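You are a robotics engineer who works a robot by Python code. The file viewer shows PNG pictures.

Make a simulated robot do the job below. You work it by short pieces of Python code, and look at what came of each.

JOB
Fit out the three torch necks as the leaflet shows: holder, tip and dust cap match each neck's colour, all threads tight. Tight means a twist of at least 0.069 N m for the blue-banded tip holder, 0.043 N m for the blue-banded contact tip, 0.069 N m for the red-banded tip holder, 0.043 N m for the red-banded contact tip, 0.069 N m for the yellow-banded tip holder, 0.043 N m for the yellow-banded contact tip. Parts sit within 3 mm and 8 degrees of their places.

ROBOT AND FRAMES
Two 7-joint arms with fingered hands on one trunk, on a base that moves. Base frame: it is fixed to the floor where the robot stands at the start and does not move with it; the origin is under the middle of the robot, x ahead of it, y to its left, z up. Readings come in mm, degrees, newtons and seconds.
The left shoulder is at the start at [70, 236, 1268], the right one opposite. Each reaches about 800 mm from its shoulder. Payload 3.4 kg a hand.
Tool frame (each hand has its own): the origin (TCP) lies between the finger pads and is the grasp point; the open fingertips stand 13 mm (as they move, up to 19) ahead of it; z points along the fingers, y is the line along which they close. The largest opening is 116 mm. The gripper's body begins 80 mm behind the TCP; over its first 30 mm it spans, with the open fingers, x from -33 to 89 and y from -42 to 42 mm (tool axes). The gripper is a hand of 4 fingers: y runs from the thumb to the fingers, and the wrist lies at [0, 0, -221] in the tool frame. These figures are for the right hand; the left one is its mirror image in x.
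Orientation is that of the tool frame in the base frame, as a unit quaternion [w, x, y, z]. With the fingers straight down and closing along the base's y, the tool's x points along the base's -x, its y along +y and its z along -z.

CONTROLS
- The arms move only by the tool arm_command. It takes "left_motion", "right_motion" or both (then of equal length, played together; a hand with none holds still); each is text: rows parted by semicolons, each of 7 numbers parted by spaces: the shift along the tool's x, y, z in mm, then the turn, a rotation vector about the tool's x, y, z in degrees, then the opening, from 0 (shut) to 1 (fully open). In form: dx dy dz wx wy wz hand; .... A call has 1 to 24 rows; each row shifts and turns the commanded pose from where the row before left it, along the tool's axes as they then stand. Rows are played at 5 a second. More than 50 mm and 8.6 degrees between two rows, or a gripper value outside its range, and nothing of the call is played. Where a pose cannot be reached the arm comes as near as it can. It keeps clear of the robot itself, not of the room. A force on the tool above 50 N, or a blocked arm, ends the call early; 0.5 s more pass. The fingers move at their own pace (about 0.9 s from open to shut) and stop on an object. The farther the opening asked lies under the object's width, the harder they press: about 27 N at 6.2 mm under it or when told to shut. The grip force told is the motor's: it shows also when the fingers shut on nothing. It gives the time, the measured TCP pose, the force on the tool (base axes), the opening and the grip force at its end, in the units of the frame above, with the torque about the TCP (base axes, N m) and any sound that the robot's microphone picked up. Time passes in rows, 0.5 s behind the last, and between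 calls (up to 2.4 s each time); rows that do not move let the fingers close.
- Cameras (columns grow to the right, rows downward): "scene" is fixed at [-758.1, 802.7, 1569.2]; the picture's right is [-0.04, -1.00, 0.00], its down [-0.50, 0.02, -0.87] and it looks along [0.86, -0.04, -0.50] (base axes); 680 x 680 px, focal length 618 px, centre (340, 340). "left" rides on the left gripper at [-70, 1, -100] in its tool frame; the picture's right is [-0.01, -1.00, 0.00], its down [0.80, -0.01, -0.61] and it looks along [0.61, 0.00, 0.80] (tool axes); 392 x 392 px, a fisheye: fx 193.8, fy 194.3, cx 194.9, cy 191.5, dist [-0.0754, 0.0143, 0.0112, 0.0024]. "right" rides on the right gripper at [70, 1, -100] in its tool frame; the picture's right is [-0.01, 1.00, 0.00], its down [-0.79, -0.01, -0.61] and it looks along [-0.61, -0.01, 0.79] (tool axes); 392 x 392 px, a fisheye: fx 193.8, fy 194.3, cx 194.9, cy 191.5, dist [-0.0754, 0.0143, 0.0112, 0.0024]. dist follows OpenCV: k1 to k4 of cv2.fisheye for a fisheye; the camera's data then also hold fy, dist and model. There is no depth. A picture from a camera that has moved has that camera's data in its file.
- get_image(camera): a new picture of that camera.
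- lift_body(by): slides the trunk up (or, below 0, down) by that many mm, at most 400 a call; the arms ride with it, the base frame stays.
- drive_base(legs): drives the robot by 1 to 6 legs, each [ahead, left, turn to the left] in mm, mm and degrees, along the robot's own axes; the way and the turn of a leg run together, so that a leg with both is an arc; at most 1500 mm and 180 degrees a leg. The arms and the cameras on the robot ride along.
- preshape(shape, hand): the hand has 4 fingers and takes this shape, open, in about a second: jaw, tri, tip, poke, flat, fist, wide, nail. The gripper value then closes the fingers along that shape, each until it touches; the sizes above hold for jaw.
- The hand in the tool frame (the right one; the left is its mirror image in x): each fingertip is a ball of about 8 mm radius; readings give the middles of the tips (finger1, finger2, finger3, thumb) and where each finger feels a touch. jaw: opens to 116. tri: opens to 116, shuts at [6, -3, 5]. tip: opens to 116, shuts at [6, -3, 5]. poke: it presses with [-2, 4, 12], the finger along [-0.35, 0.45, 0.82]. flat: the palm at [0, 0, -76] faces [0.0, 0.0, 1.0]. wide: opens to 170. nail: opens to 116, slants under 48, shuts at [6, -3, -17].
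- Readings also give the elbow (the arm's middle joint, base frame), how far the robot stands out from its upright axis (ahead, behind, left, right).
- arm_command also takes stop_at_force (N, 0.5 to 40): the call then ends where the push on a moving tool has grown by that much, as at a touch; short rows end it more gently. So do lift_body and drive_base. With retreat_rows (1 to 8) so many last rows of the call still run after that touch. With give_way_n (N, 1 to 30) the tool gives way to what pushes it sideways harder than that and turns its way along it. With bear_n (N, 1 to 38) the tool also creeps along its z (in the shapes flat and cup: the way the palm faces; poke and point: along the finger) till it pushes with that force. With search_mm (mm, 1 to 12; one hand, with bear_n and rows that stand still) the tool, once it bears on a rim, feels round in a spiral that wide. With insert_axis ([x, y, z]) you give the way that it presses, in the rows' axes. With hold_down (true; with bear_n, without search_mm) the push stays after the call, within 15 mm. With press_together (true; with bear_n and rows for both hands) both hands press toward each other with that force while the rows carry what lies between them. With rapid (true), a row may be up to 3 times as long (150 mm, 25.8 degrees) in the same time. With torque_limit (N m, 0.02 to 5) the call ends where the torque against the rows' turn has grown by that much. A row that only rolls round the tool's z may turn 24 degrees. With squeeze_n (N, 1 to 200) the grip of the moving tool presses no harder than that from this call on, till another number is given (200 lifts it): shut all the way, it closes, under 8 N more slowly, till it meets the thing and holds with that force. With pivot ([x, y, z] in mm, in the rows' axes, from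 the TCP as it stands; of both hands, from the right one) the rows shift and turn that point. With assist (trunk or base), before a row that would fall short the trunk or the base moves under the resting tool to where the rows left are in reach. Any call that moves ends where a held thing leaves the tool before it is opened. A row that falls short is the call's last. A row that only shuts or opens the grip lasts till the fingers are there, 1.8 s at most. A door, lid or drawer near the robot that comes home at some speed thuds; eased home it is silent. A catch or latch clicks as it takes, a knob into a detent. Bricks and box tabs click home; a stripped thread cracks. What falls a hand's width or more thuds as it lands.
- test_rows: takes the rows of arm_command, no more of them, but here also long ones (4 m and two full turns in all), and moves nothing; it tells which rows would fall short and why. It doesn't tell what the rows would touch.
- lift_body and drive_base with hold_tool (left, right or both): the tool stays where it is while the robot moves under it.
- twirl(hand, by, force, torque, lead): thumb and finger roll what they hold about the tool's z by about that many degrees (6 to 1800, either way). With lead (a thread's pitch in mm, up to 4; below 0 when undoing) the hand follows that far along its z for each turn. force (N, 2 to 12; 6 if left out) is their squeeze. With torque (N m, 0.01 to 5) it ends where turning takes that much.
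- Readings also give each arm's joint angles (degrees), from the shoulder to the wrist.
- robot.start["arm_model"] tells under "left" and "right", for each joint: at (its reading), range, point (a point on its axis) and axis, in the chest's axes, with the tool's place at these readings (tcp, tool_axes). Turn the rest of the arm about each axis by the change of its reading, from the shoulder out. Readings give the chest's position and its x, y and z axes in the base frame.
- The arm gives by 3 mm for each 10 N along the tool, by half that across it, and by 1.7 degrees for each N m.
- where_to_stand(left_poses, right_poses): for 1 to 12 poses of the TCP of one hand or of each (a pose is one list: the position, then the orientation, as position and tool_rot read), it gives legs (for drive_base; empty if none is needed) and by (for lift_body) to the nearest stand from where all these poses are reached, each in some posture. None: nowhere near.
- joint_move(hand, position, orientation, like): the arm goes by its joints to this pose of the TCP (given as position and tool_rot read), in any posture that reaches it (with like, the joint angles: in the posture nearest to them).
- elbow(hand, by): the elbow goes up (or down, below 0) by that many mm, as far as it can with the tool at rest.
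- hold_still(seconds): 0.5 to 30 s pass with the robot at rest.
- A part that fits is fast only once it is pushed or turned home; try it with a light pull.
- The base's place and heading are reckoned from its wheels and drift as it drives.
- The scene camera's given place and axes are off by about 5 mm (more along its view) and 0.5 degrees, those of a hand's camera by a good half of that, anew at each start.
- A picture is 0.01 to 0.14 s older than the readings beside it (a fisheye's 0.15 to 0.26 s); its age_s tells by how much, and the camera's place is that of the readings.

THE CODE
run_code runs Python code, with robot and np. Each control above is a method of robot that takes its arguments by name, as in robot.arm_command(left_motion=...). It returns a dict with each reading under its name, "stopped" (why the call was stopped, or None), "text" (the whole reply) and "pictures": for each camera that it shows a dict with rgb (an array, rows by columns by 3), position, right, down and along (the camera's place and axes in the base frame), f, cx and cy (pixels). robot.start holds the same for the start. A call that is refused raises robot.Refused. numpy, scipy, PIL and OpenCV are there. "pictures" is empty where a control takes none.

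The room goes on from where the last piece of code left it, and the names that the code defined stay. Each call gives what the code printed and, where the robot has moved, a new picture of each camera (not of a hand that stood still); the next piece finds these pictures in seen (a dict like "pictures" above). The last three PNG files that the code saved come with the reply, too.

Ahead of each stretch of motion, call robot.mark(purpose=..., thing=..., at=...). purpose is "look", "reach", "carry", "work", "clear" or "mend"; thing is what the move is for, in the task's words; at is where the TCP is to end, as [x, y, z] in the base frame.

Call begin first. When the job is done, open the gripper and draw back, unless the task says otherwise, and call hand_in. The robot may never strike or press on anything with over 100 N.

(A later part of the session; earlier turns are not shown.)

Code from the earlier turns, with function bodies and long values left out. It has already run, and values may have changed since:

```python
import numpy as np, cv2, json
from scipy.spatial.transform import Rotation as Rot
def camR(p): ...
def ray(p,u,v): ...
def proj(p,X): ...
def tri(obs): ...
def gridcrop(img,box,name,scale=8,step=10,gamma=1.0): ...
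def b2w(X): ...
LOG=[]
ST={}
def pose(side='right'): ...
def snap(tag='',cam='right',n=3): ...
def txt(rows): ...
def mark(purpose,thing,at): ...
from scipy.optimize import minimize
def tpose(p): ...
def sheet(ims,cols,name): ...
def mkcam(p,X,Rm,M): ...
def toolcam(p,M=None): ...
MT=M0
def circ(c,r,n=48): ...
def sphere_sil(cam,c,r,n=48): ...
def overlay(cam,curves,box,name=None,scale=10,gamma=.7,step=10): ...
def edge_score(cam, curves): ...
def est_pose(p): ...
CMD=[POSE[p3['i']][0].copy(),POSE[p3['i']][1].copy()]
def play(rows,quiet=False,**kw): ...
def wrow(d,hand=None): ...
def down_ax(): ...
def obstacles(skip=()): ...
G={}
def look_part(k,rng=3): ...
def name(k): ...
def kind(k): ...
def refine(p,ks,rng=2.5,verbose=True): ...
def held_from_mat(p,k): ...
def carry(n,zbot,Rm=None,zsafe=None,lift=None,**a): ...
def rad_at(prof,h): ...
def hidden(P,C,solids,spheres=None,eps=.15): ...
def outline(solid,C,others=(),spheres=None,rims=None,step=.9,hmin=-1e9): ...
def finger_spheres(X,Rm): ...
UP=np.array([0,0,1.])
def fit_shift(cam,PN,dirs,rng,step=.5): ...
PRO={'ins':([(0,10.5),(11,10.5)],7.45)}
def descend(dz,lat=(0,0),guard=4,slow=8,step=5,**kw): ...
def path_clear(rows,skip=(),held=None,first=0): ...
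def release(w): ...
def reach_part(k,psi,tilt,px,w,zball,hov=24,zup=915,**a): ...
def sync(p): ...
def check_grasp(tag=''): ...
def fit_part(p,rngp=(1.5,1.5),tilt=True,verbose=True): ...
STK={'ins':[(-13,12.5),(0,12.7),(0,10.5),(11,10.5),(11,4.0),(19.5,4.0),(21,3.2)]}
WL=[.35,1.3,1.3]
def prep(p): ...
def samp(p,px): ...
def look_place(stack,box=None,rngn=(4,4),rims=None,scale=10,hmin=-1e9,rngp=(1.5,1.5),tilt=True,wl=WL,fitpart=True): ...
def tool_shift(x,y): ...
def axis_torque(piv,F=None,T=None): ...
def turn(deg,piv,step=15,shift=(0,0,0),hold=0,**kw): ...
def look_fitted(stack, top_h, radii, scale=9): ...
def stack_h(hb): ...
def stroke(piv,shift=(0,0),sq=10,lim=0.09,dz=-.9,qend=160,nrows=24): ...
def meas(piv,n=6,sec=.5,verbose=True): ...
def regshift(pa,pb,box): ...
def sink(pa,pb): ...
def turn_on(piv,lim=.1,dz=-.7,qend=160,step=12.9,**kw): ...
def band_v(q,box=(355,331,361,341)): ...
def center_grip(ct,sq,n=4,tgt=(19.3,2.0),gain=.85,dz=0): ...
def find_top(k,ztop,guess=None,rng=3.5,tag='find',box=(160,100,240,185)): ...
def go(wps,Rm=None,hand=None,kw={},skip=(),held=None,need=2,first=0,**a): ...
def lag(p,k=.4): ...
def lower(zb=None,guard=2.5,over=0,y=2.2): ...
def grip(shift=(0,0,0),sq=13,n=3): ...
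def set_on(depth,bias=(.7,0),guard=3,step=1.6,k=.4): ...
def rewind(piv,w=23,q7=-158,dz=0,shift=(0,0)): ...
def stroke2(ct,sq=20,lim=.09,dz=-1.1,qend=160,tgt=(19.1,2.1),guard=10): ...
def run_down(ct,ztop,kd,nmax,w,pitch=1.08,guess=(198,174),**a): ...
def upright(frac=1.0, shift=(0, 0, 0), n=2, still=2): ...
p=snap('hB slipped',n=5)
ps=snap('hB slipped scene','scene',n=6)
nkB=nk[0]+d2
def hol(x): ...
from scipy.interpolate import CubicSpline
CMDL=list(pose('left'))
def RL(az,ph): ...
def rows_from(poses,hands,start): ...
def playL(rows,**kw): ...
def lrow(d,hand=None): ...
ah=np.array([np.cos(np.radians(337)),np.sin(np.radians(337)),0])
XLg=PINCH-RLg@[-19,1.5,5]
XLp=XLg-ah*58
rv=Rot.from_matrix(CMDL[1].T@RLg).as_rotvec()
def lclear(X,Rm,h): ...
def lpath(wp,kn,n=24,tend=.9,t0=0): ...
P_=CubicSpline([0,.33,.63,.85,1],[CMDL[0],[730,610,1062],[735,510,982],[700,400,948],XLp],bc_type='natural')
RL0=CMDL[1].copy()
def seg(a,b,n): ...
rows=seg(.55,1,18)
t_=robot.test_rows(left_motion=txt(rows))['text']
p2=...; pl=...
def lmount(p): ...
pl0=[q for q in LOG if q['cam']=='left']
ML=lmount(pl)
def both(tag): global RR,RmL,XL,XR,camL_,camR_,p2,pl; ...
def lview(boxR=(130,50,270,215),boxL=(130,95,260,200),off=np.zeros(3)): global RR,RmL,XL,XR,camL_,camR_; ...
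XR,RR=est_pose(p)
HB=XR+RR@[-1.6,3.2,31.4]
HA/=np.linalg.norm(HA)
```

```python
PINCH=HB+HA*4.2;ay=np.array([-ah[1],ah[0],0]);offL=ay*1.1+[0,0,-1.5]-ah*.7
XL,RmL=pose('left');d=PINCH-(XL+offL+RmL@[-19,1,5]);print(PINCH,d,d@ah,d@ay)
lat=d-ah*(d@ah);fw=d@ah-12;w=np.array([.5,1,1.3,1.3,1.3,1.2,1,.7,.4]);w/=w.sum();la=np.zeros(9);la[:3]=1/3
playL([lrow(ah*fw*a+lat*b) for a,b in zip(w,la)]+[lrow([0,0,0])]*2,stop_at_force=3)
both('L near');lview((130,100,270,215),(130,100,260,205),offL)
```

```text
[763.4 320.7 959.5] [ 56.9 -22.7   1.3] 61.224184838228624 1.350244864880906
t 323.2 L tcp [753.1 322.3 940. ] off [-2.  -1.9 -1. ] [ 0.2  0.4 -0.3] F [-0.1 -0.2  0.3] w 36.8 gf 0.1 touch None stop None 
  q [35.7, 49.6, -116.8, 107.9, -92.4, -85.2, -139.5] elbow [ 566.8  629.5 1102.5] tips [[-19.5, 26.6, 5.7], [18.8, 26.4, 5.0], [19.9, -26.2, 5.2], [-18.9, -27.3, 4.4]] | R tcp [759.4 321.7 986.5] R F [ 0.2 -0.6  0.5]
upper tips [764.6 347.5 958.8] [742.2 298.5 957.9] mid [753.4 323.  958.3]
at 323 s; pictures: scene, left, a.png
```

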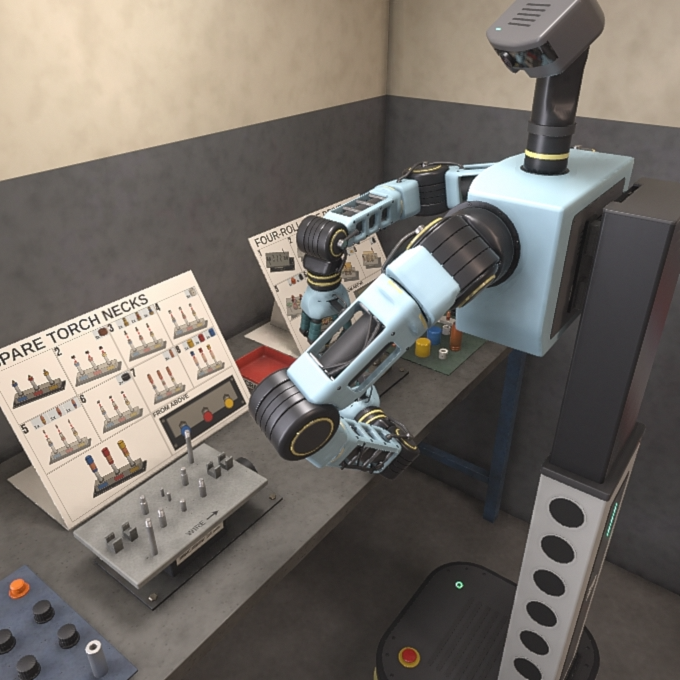

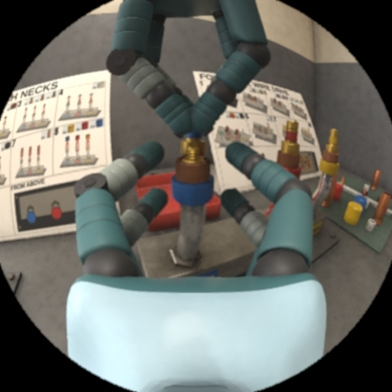

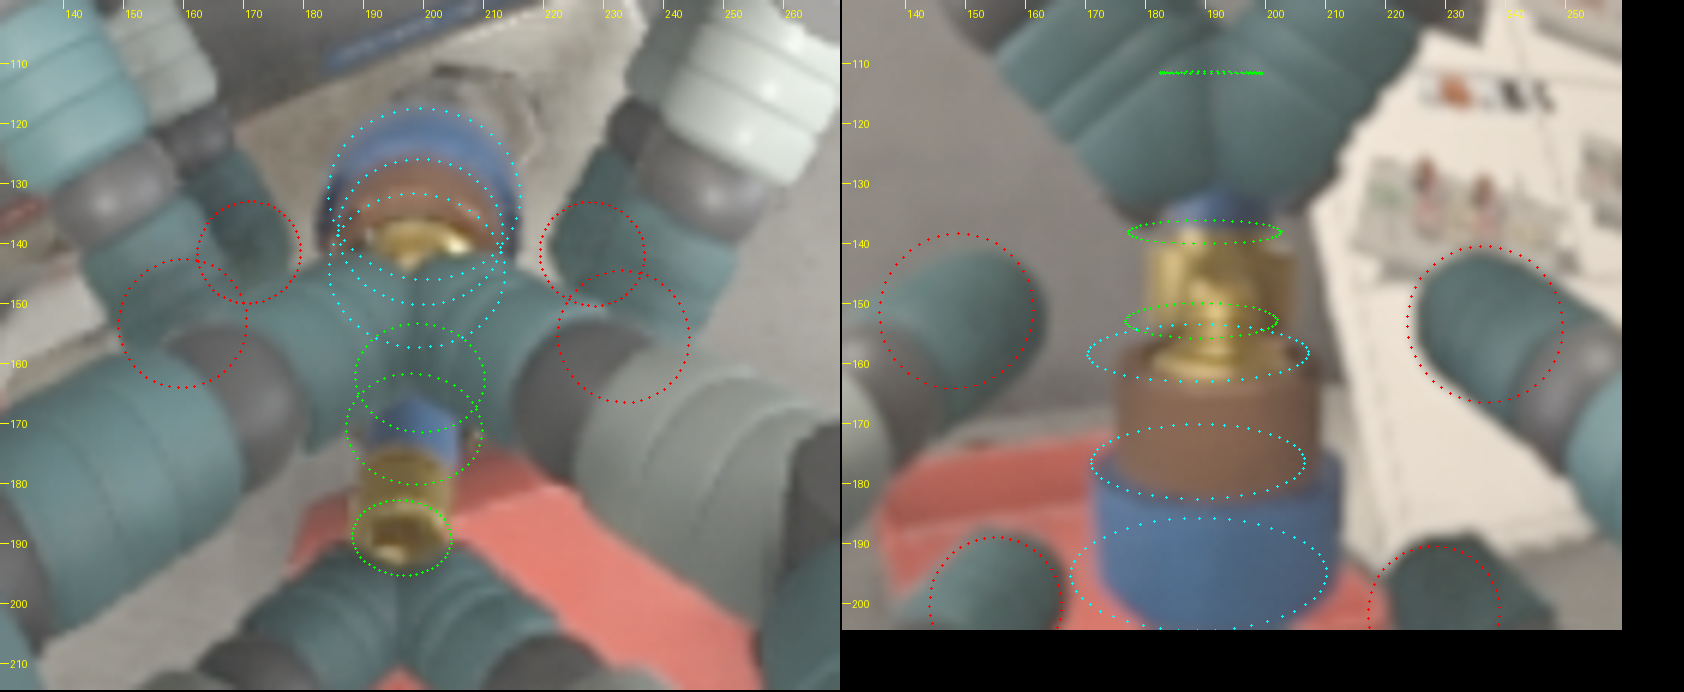

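```python
mid=np.array([753.4,323.,958.3]);d=PINCH-mid;fw=d@ah+1.7;print(d,fw)
playL([lrow(ah*fw*a+np.array([0,0,1.6])*b) for a,b in((.25,.5),(.35,.5),(.25,0),(.15,0))]+[lrow([0,0,0])]*3,stop_at_force=3)
both('L at');lview((130,110,270,215),(130,110,260,215),offL)
```

```text
[10.  -2.3  1.2] 11.821661629838887
t 324.8 L tcp [762.2 319.4 942.6] off [-3.7 -0.2 -0. ] [ 0.2  0.4 -0.3] F [-0.5 -0.8  0.1] w 36.8 gf 0.1 touch None stop None 
  q [36.4, 49.1, -115.8, 107.9, -91.3, -83.9, -139.6] elbow [ 572.9  626.2 1102.9] tips [[-19.5, 26.6, 5.7], [18.8, 26.4, 5.0], [19.9, -26.2, 5.2], [-18.9, -27.3, 4.4]] | R tcp [759.4 321.7 986.5] R F [-0.1  0.  -0.3]
upper tips [773.8 344.6 961.4] [751.4 295.5 960.5] mid [762.6 320.  960.9]
at 325 s; pictures: scene, left, a.png
```

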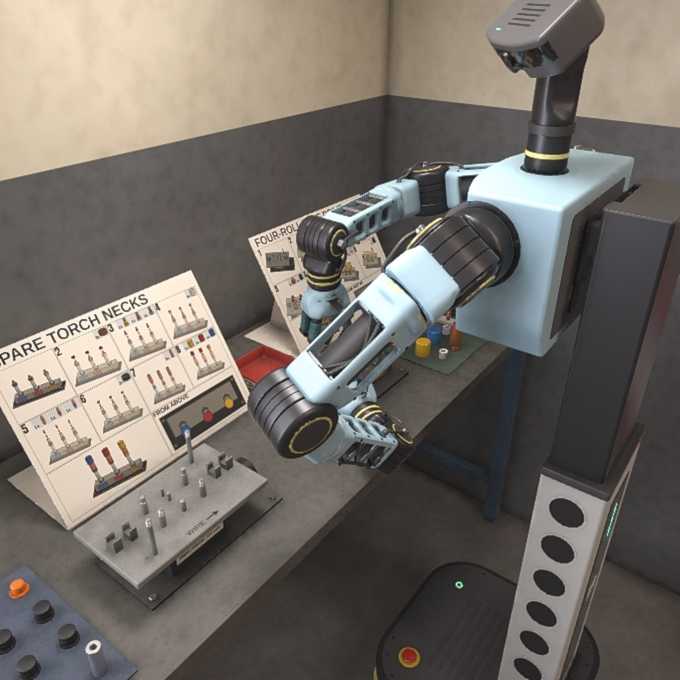

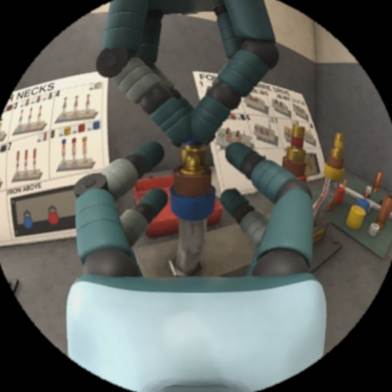

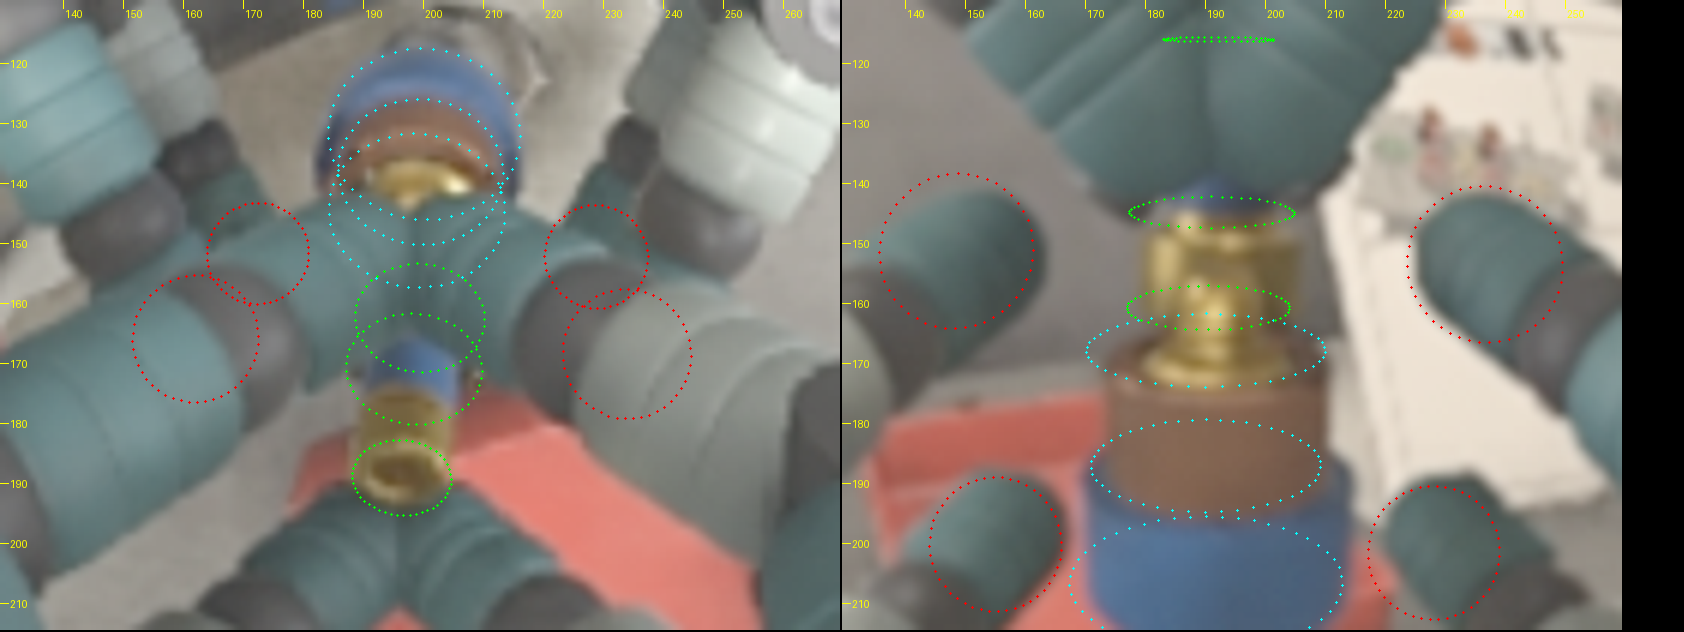

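```python
playL([lrow([0,0,0],0)]*4,squeeze_n=6)
both('L grip');lview((130,110,270,215),(130,110,260,215),offL)
print(ST['text'])
```

```text
t 327.1 L tcp [762.2 319.5 942.6] off [-3.7 -0.2 -0. ] [ 0.1  0.4 -0.4] F [ 0.3 -0.7 -0.4] w 8.0 gf 5.8 touch [[-18.5, 10.0, 3.7], None, None, [-18.6, -5.9, 4.1]] stop None 
  q [36.4, 49.1, -115.8, 107.9, -91.3, -83.9, -139.6] elbow [ 572.9  626.2 1102.9] tips [[-19.0, 15.7, 3.8], [18.9, 7.6, 3.6], [18.7, -5.0, 4.0], [-18.8, -11.6, 4.6]] | R tcp [759.4 321.7 986.5] R F [-0.1 -0.6  0.4]
upper tips [767.8 335.3 960.5] [757.7 309.9 960.5] mid [762.7 322.6 960.5]
t: 327.1
left_position: [238.3, 791.3, 942.6]
left_tool_rot: [0.759, -0.147, 0.608, 0.183]
left_force: [0.7, -0.2, -0.4]
left_mean force: [0.06, -0.08, 0.21]
left_ft_torque: [0.0, -0.01, 0.0]
left_grip_width: 8.0
left_gripper_force: 5.8
left_shape: jaw
left_fingertips: [[-19.0, 15.7, 3.8], [18.9, 7.6, 3.6], [18.7, -5.0, 4.0], [-18.8, -11.6, 4.6]]
left_touch: [[-18.5, 10.0, 3.7], -, -, [-18.6, -5.9, 4.1]]
left_joint angles: [36.4, 49.1, -115.8, 107.9, -91.3, -83.9, -139.6]
left_elbow: [-118.8, 840.4, 1102.9]
right_position: [234.8, 790.6, 986.5]
right_tool_rot: [0.041, -0.225, 0.973, -0.023]
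right_force: [0.4, -0.5, 0.4]
right_mean force: [0.05, 0.08, 0.05]
right_ft_torque: [0.02, 0.02, 0.01]
right_grip_width: 0.0
right_gripper_force: 14.1
right_shape: tip
right_fingertips: [[19.0, 5.7, 4.3], [-19.0, 3.6, 4.6], [-18.4, -4.6, 5.0], [18.2, -3.7, 4.2]]
right_joint angles: [80.4, -8.9, -92.0, 81.8, -101.5, 93.1, -154.8]
right_elbow: [433.6, 581.7, 1222.7]
left joints allow a turn about the tool's z of: [30.0, -310.0]
trunk travel left (down, up): [-774.0, 166.0]
robot x, y, heading: [92.3, 430.1, 50.4]
stands out: [414.0, 263.0, 501.0, 294.0]
chest position: [95.0, 436.1, 1267.8]
chest axes: [[0.6404, 0.768, -0.0021], [-0.768, 0.6404, -0.0014], [0.0003, 0.0025, 1.0]]
at 327 s; pictures: scene, left, a.png
```

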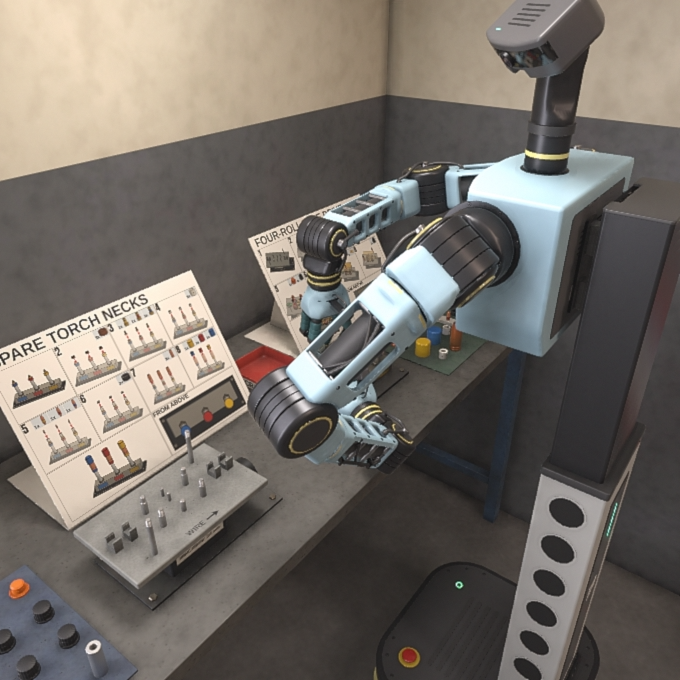

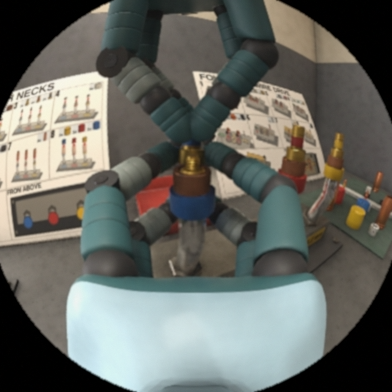

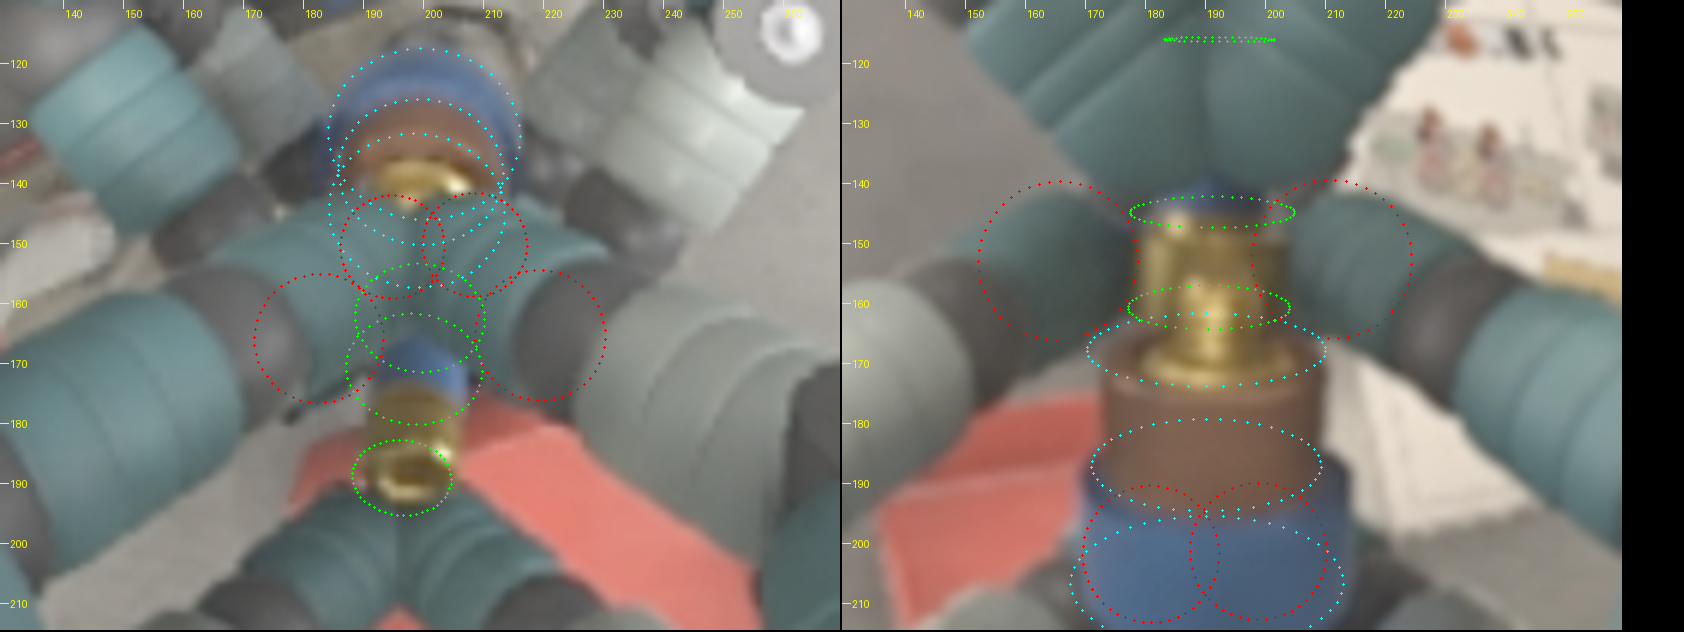

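```python
def fit_free(p,x0,D,pr=pr,ri=3.15,H=27.3):
    prep(p);tc=toolcam(p);tc['wl']=[.6,1.3,1.3];Ct=tc['position'];spt=finger_spheres(np.zeros(3),np.eye(3))
    def ps_(y):
        top=Ct+ray(tc,y[0],y[1])*D;dn=np.array([np.sin(np.radians(y[2])),np.sin(np.radians(y[3])),0.]);dn[2]=np.sqrt(1-dn@dn);e1=np.cross([0,1,0],dn);e1/=np.linalg.norm(e1);return top,np.stack([e1,np.cross(dn,e1),dn],1)
    y=np.array(x0,float)
    for it in range(2):
        top,R0_=ps_(y);P,N=outline((top+R0_[:,2]*H,-R0_[:,2],pr,ri),Ct,(),spt,step=.7);L=(P-top)@R0_;LN=N@R0_
        def f(y):
            t_,R_=ps_(y);return -edge_score(tc,[(t_+L@R_.T,LN@R_.T)])
        r=minimize(f,y,method='Nelder-Mead',options=dict(initial_simplex=np.vstack([y,y+np.diag([.5,.5,3,2])])));y=r.x
    top,R_=ps_(y);print(y,'top',top,'score %.2f'%-r.fun);return top,R_[:,2]
top,dn=fit_free(p2,[197.8,188.5,11,5],127.5)
XR,RR=est_pose(p2);dn=np.array([np.sin(np.radians(10.5)),np.sin(np.radians(4.5)),0]);dn[2]=np.sqrt(1-dn@dn)
TOPw=XR+RR@top;zw=RR@dn;xw=RR[:,0]-zw*(RR[:,0]@zw);xw/=np.linalg.norm(xw);Rg=np.stack([xw,np.cross(zw,xw),zw],1)
Xg=TOPw-Rg@[19.3,2.0,0.2];print('top',TOPw,'Xg',Xg,'now',CMD[0],XR,'axis',zw)
mark('mend',name('hB'),Xg)
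play([wrow([0,0,0],22/116)],quiet=True)
rvv=Rot.from_matrix(CMD[1].T@Rg).as_rotvec();X0,R0_=CMD[0].copy(),CMD[1].copy()
ss=[.08,.24,.45,.67,.86,1,1];zz=[1,2,3,3,2.5,1.2,0]
rows=rows_from([(X0+(Xg-X0)*a+[0,0,b],R0_@Rot.from_rotvec(rvv*a).as_matrix()) for a,b in zip(ss,zz)],[22/116]*7,CMD)
play(rows+[np.r_[0,0,0,0,0,0,22/116]]*2,stop_at_force=3)
both('handover');print(ST.get('left_touch'))
sheet([np.array(gridcrop(p2['rgb'],(140,110,255,200),None,7,10,.6)),np.array(gridcrop(pl['rgb'],(135,95,250,185),None,7,10,.6))],2,'a.png')
```

```text
[198.7 189.6 -11.2  -1.6] top [-6.6  2.1  4.1] score 4.67
top [766.1 320.3 982.9] Xg [782.8 310.6 980.8] now [759.3 321.7 986.5] [759.1 321.5 986.7] axis [-0.1  0.1 -1. ]
t 330.1 tcp [782.8 309.9 980.8] psi 156.1 lean -6.4 off cmd [ 0.  -0.7 -0. ] [0.01, -0.21, 0.44] F [0.  0.1 0.5] T [0.006, -0.008, -0.01] w 21.7 gf 0.1 stop None
  tips [[18.4, 18.8, 5.2], [-18.9, 19.1, 4.1], [-19.0, -19.0, 3.8], [18.2, -19.6, 4.7]] q [76.9, -1.3, -87.9, 80.6, -97.7, 87.3, -165.0] elbow [ 728.    1. 1207.]
  > right_mean force: [0.04, -0.21, 0.03]
[[-19.2, 9.8, 3.1], None, None, [-18.3, -5.7, 4.2]]
at 330 s; pictures: scene, right, a.png
```

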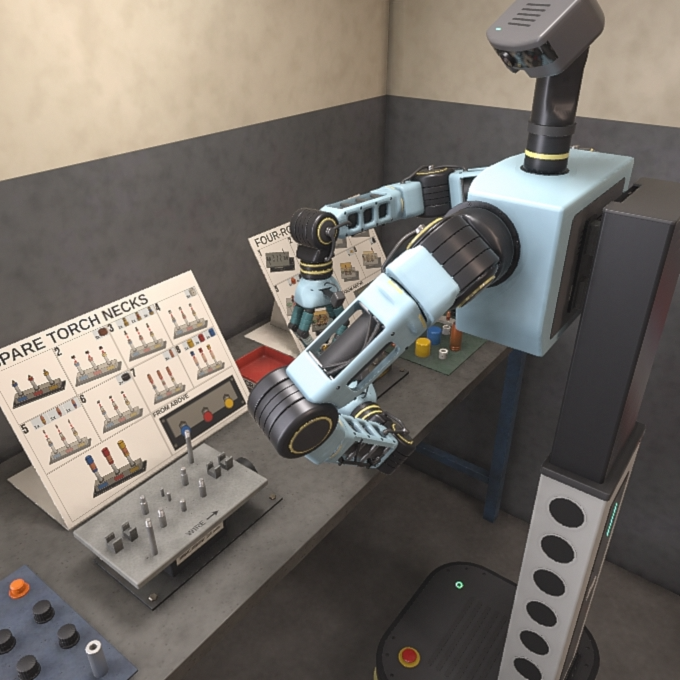

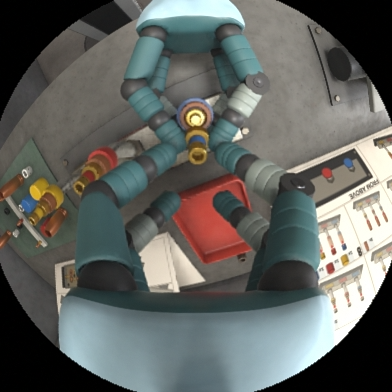

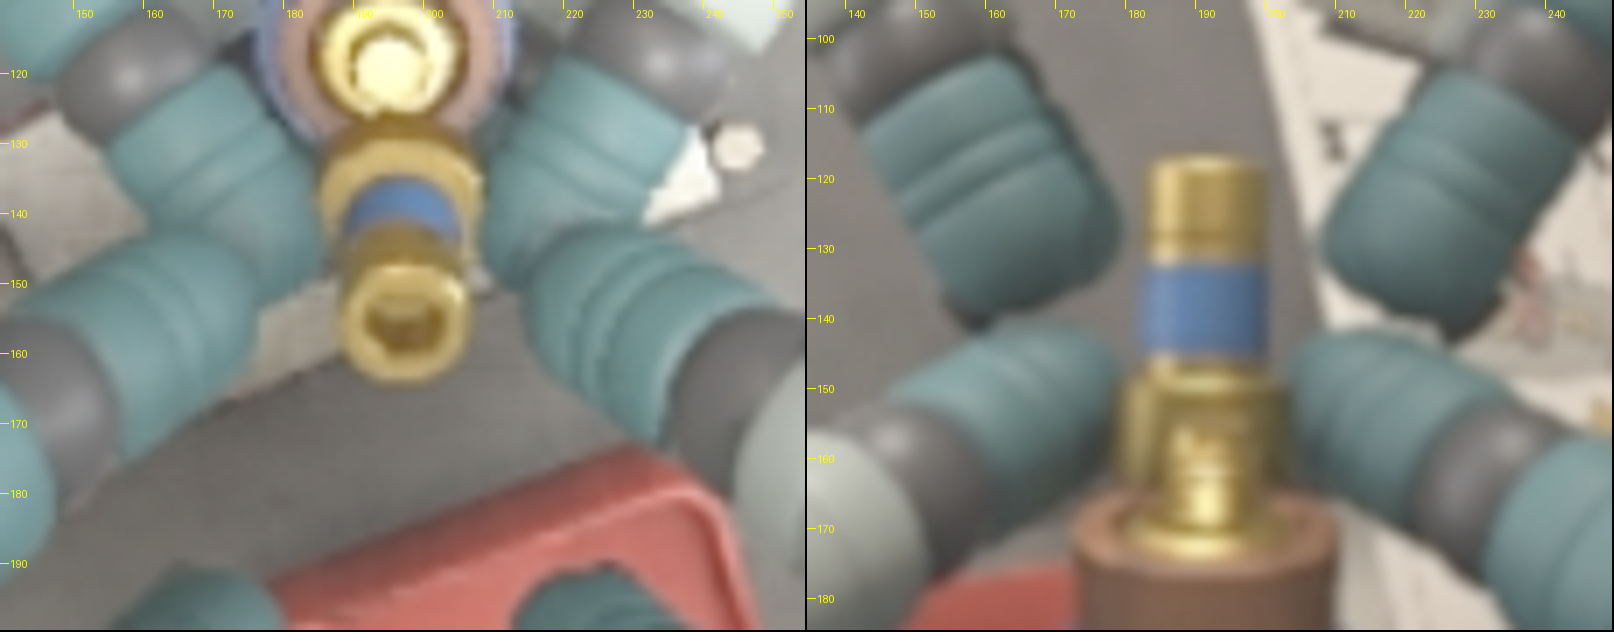

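```python
XR,RR=est_pose(p2);camR_=mkcam(p2,XR,RR,MT);XL,RmL=tpose(pl);camL_=mkcam(pl,XL+offL,RmL,ML)
# tie the left camera to the ring, then triangulate the holder's top
prep(pl);camL_['wl']=WL;nk=(nkB.copy(),UP,[(-12,13.),(0,13.),(0,10.4),(11,10.4)],7.45)
QN=outline(nk,camL_['position'],[],None);d2,s2=fit_shift(camL_,QN,[ay,UP],(3,3));print('left cam ring shift',d2,s2)
camL_['position']=camL_['position']-d2
T_,res=tri([(camR_,197.2,155.5),(camL_,191.7,117.3)]);print('top',T_,res,'in tool',RR.T@(T_-XR))
print('right balls in left cam',proj(camL_,np.array([XR+RR@np.array(t_) for t_ in ST['right_fingertips']])))
G['top']=RR.T@(T_-XR);G['dn']=np.array([0,0,1.]);G['bot']=G['top']+G['dn']*27.3;fit_part(p2)
tc=toolcam(p2);P,N=outline((G['bot'],-G['dn'],*PRO['h']),tc['position'],(),finger_spheres(np.zeros(3),np.eye(3)))
P2,N2=outline((XR+RR@G['bot'],-RR@G['dn'],*PRO['h']),camL_['position'])
sheet([overlay(tc,[P],(170,100,225,175),None,11),overlay(camL_,[P2,QN[0],circ(nkB+[0,0,21],4)],(160,105,225,200),None,9)],2,'a.png')
```

```text
left cam ring shift [-0.2 -0.6 -1.1] 4.265687436957404
top [765.2 319.5 982.6] [array([ 1.3, -0. ]), array([1.3, 0. ])] in tool [20.4  2.   0.3]
right balls in left cam [[165.2 125.2]
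 [172.  124.7]
 [219.8 125.7]
 [228.2 126.3]]
in hand: top [20.35, 1.27, 0.3] bot [22.3, 0.74, 27.53] tilt in tool [ 4.1 -1.1] tilt in world [-9.4  4.2] 5.5
at 330 s; pictures: a.png
```

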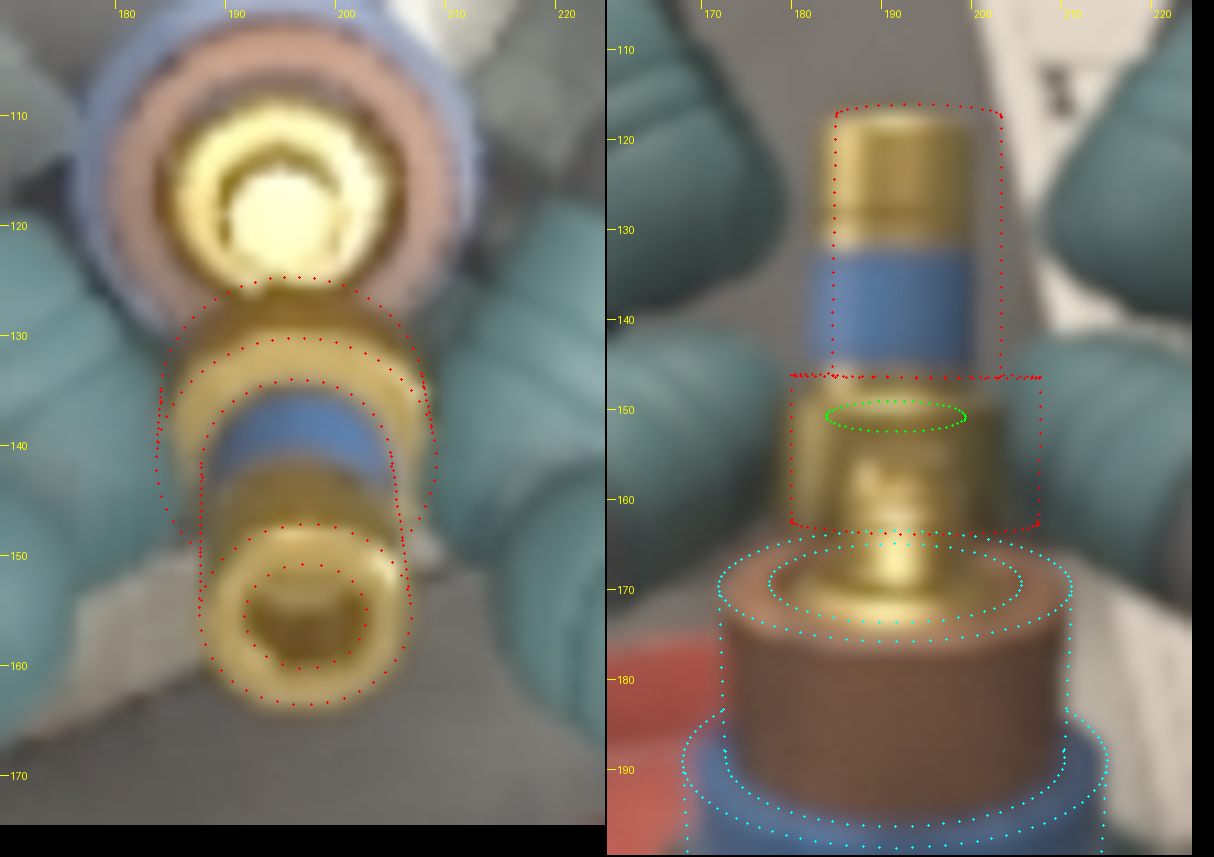

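```python
rows=[np.r_[.8,-.3,0,0.4,1.8,3,22/116]]*2+[np.r_[0,0,0,0,0,0,22/116]]*2
play(rows,pivot=[19,1.5,4.5],stop_at_force=3)
both('handover2');G['top']=np.array([19,1.8,0.]);G['dn']=np.array([0,0,1.]);G['bot']=G['top']+G['dn']*27.3;fit_part(p2,(2.5,2))
tc=toolcam(p2);P,N=outline((G['bot'],-G['dn'],*PRO['h']),tc['position'],(),finger_spheres(np.zeros(3),np.eye(3)))
sheet([overlay(tc,[P],(160,100,235,180),None,10),np.array(gridcrop(pl['rgb'],(150,100,235,180),None,10,10,.6))],2,'a.png');print(ST.get('left_touch'))
```

```text
t 331.1 tcp [782.  309.1 979.7] psi 150.1 lean -9.8 off cmd [ 1.8  0.  -0.2] [-0.12, -0.34, 0.34] F [0.1 0.3 0.7] T [0.019, -0.023, 0.03] w 21.7 gf 0.1 stop None
  tips [[18.4, 18.8, 5.2], [-18.9, 19.1, 4.1], [-19.0, -19.0, 3.8], [18.2, -19.6, 4.7]] q [75.8, -1.0, -86.6, 78.6, -95.1, 88.0, -161.4] elbow [ 727.   -6. 1206.]
  > right_mean force: [-0.19, -0.18, 0.24]
in hand: top [19.86, 1.41, 0.0] bot [19.81, 1.27, 27.3] tilt in tool [-0.1 -0.3] tilt in world [-8.9  4. ] 5.3
[[-18.7, 9.7, 4.3], None, None, [-18.6, -5.7, 4.7]]
at 331 s; pictures: scene, right, a.png
```

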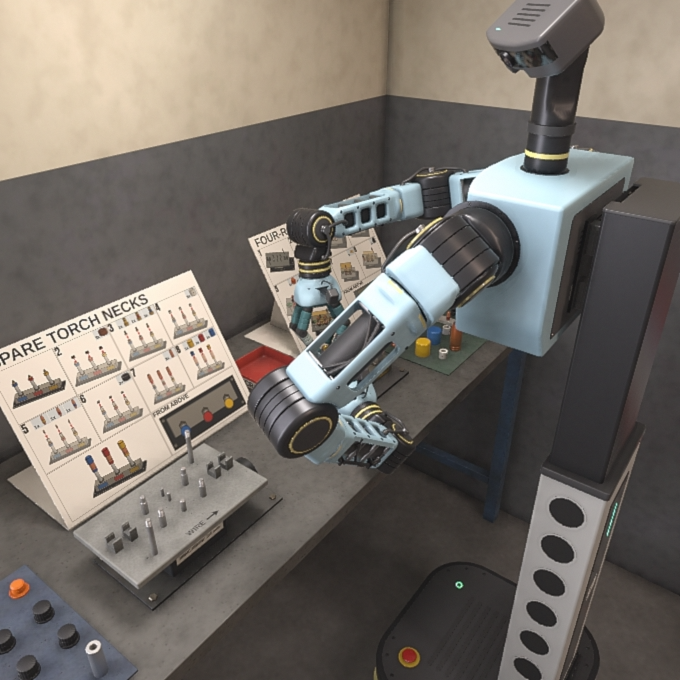

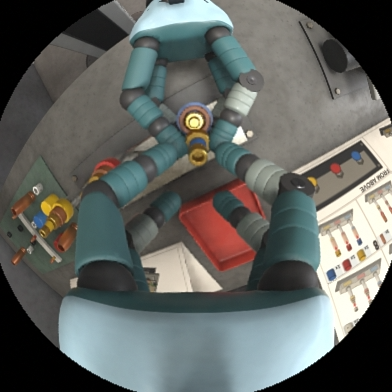

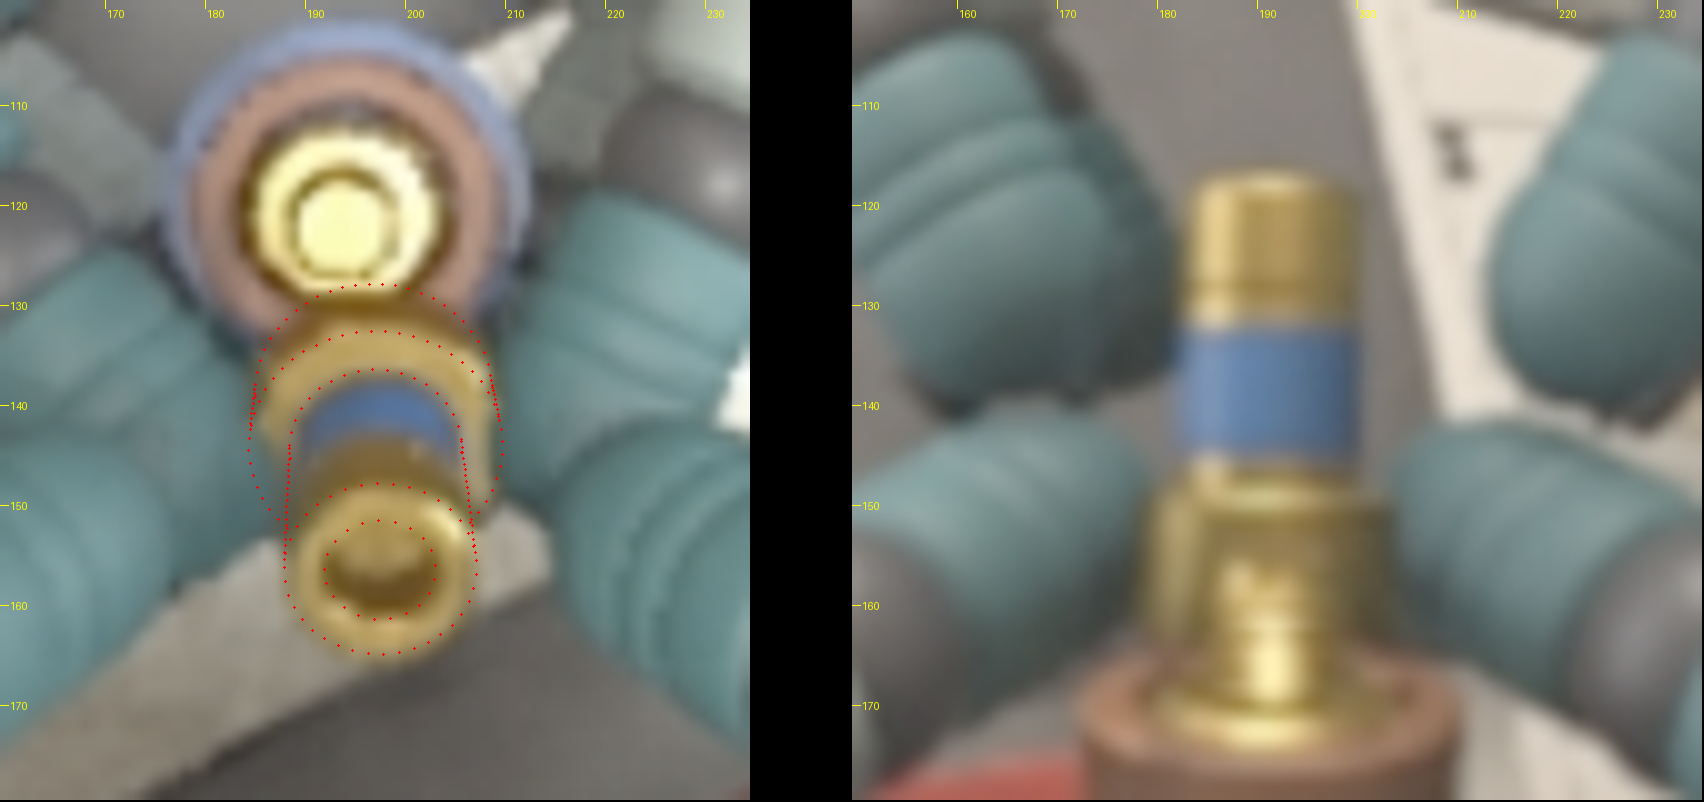

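```python
play([wrow([0,0,0],0)]*3,squeeze_n=13);print(ST.get('left_touch'),ST['left_force'])
both('handover3');fit_part(p2,(1.5,1.5))
tc=toolcam(p2);P,N=outline((G['bot'],-G['dn'],*PRO['h']),tc['position'],(),finger_spheres(np.zeros(3),np.eye(3)))
sheet([overlay(tc,[P],(160,100,235,180),None,10),np.array(gridcrop(pl['rgb'],(150,100,235,180),None,10,10,.6))],2,'a.png')
```

```text
t 332.8 tcp [781.9 308.9 980. ] psi 150.1 lean -9.9 off cmd [ 1.7 -0.2  0.1] [-0.05, -0.25, 0.34] F [0.1 0.5 2. ] T [-0.014, 0.001, 0.0] w 2.2 gf 13.0 stop None
  tips [[18.8, 11.5, 5.5], [-19.3, 6.0, 3.7], [-19.8, -4.6, 4.6], [18.5, -8.6, 3.9]] q [75.8, -1.0, -86.6, 78.6, -95.1, 88.0, -161.4] elbow [ 727.   -6. 1206.]
  > right_mean force: [0.01, 0.18, 1.35]
  > right_touch: [[17.5, 8.1, 6.0], -, -, [19.2, -3.3, 5.3]]
[[-19.1, 11.1, 3.8], None, None, [-17.9, -5.7, 3.8]] [-0.3, 0.6, 0.4]
in hand: top [18.95, 3.12, 0.0] bot [19.94, 1.33, 27.22] tilt in tool [ 2.1 -3.8] tilt in world [-12.5   2.1] 5.6
at 333 s; pictures: scene, right, a.png
```

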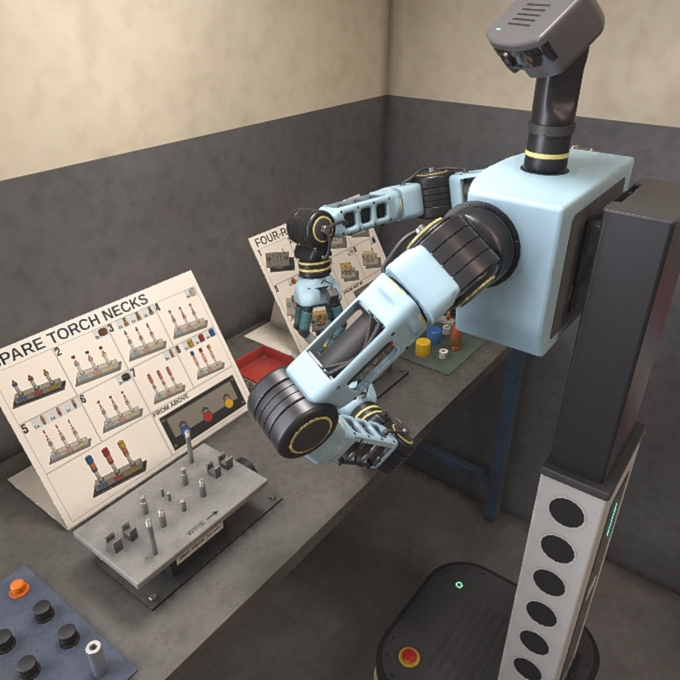

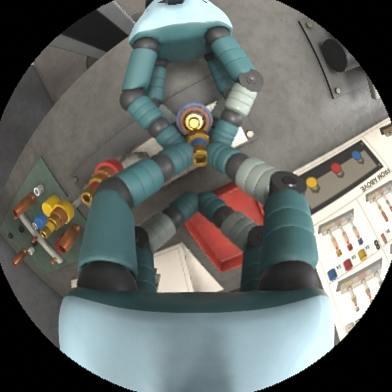

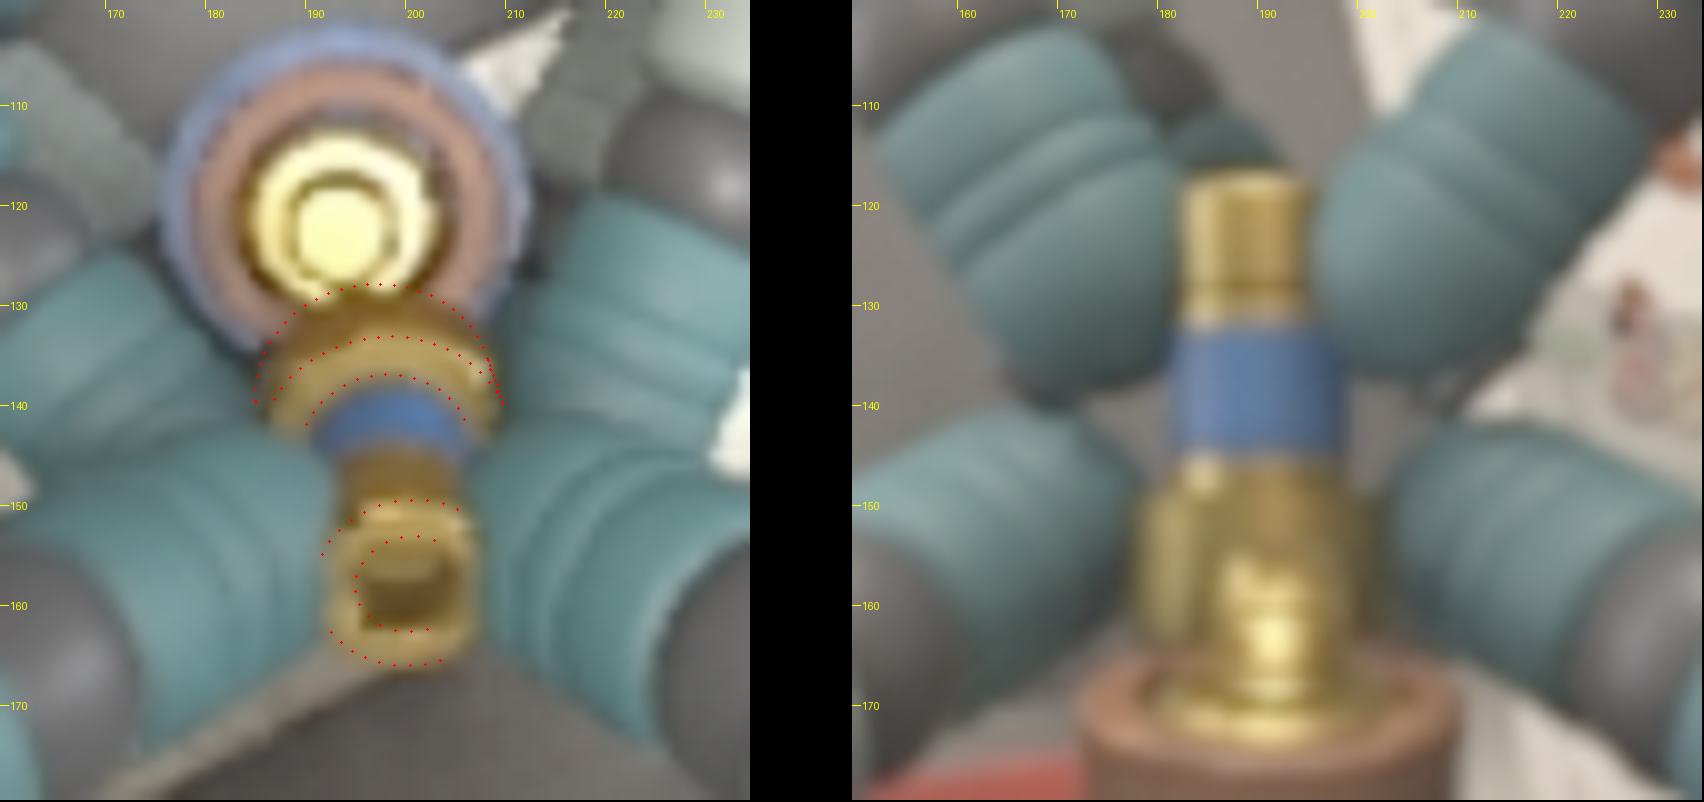

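```python
playL([lrow([0,0,0],42/116)])
p2=snap('after L open');fit_part(p2);print(ST.get('right_touch'))
XR,RR=est_pose(p2);B0=XR+RR@G['bot'];print('bottom',B0)
# orientation that stands the holder upright
ax=np.cross(RR@G['dn'],[0,0,-1.]);Rn=Rot.from_rotvec(ax/np.linalg.norm(ax)*np.arcsin(np.linalg.norm(ax))).as_matrix()@CMD[1]
Bc=CMD[0]+CMD[1]@G['bot'];B1=Bc+(np.array([*nkB[:2],970.5])-B0)-.4*(CMD[0]-XR)
rvv=Rot.from_matrix(CMD[1].T@Rn).as_rotvec();R0_=CMD[1].copy()
fl=[0,0,0,.08,.35,.7,.93,1];fz=[.1,.35,.65,.92,1.05,1.05,1,1];fr=[0,0,.1,.3,.55,.8,.95,1];poses=[]
for a,b,c_ in zip(fl,fz,fr):
    Ri=R0_@Rot.from_rotvec(rvv*c_).as_matrix();poses.append((Bc+(B1-Bc)*[a,a,b]-Ri@G['bot'],Ri))
mark('mend',name('hB'),poses[-1][0])
play(rows_from(poses,[0]*8,CMD)+[np.zeros(7)]*2,stop_at_force=3)
STK['ring']=[(0,10.5),(11,10.5)]
def two_view(tag,boxR=(170,100,225,180),boxL=(160,85,225,200)):
    both(tag);fit_part(p2);XR,RR=est_pose(p2);cR=mkcam(p2,XR,RR,MT);cR['wl']=[.1,1.5,1.5];sp=finger_spheres(XR,RR)
    part=(XR+RR@G['bot'],-RR@G['dn'],*PRO['h']);nk=(nkB.copy(),UP,STK['ring'],0)
    QN=outline(nk,cR['position'],[part],sp,[0]);d2,s2=fit_shift(cR,QN,[np.array([1.,0,0]),np.array([0,1.,0])],(3,3));G['err']=nk[0]+d2-part[0];G['p']=p2
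    print('neck',nk[0]+d2,s2,'bottom',part[0],'err',G['err'],'along ah %.2f ay %.2f'%(G['err']@ah,G['err']@ay))
    sheet([overlay(cR,[outline(part,cR['position'],(),sp)[0],QN[0]+d2],boxR,None,11),np.array(gridcrop(pl['rgb'],boxL,None,8,10,.6))],2,'a.png')
two_view('hB over pin')
```

```text
t 334.1 L tcp [762.2 319.3 942.5] off [-3.7 -0.3 -0.1] [ 0.1  0.5 -0.3] F [ 0.3 -0.5 -0.6] w 41.1 gf 0.1 touch None stop None 
  q [36.4, 49.2, -115.8, 107.9, -91.3, -83.9, -139.6] elbow [ 572.9  626.2 1102.9] tips [[-19.0, 30.3, 5.5], [18.8, 29.2, 5.1], [19.3, -28.6, 6.1], [-18.1, -29.7, 4.6]] | R tcp [782.  308.9 979.9] R F [0.8 0.3 0.4]
in hand: top [18.9, 2.89, 0.0] bot [19.78, 1.76, 27.26] tilt in tool [ 1.8 -2.4] tilt in world [-11.6   3.2] 5.3
[[18.0, 6.5, 4.6], None, None, [19.2, -2.9, 4.8]]
bottom [761.4 321.9 956.9]
t 336.4 tcp [763.8 315.3 997.3] psi 150.4 lean 1.7 off cmd [ 1.  -0.3 -0.7] [-0.01, -0.23, 0.42] F [0.2 0.4 0.7] T [-0.005, 0.022, 0.01] w 2.2 gf 12.5 stop None
  tips [[18.7, 13.4, 5.4], [-19.3, 6.0, 3.7], [-19.8, -4.6, 4.6], [18.5, -8.6, 3.9]] q [80.4, -2.4, -90.0, 89.5, -102.5, 89.0, -148.7] elbow [ 731.    6. 1223.]
  > right_mean force: [0.18, -0.09, -0.34]
  > right_touch: [[18.7, 7.4, 5.5], -, -, [18.4, -3.2, 4.9]]
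in hand: top [19.28, 2.93, 0.0] bot [19.36, 1.06, 27.24] tilt in tool [ 0.2 -3.9] tilt in world [ 0.7 -2. ] 5.1
neck [749.9 326.  945. ] 6.905912148608537 bottom [748.7 326.3 970.2] err [  1.2  -0.3 -25.2] along ah 1.23 ay 0.18
at 336 s; pictures: scene, right, left, a.png
```

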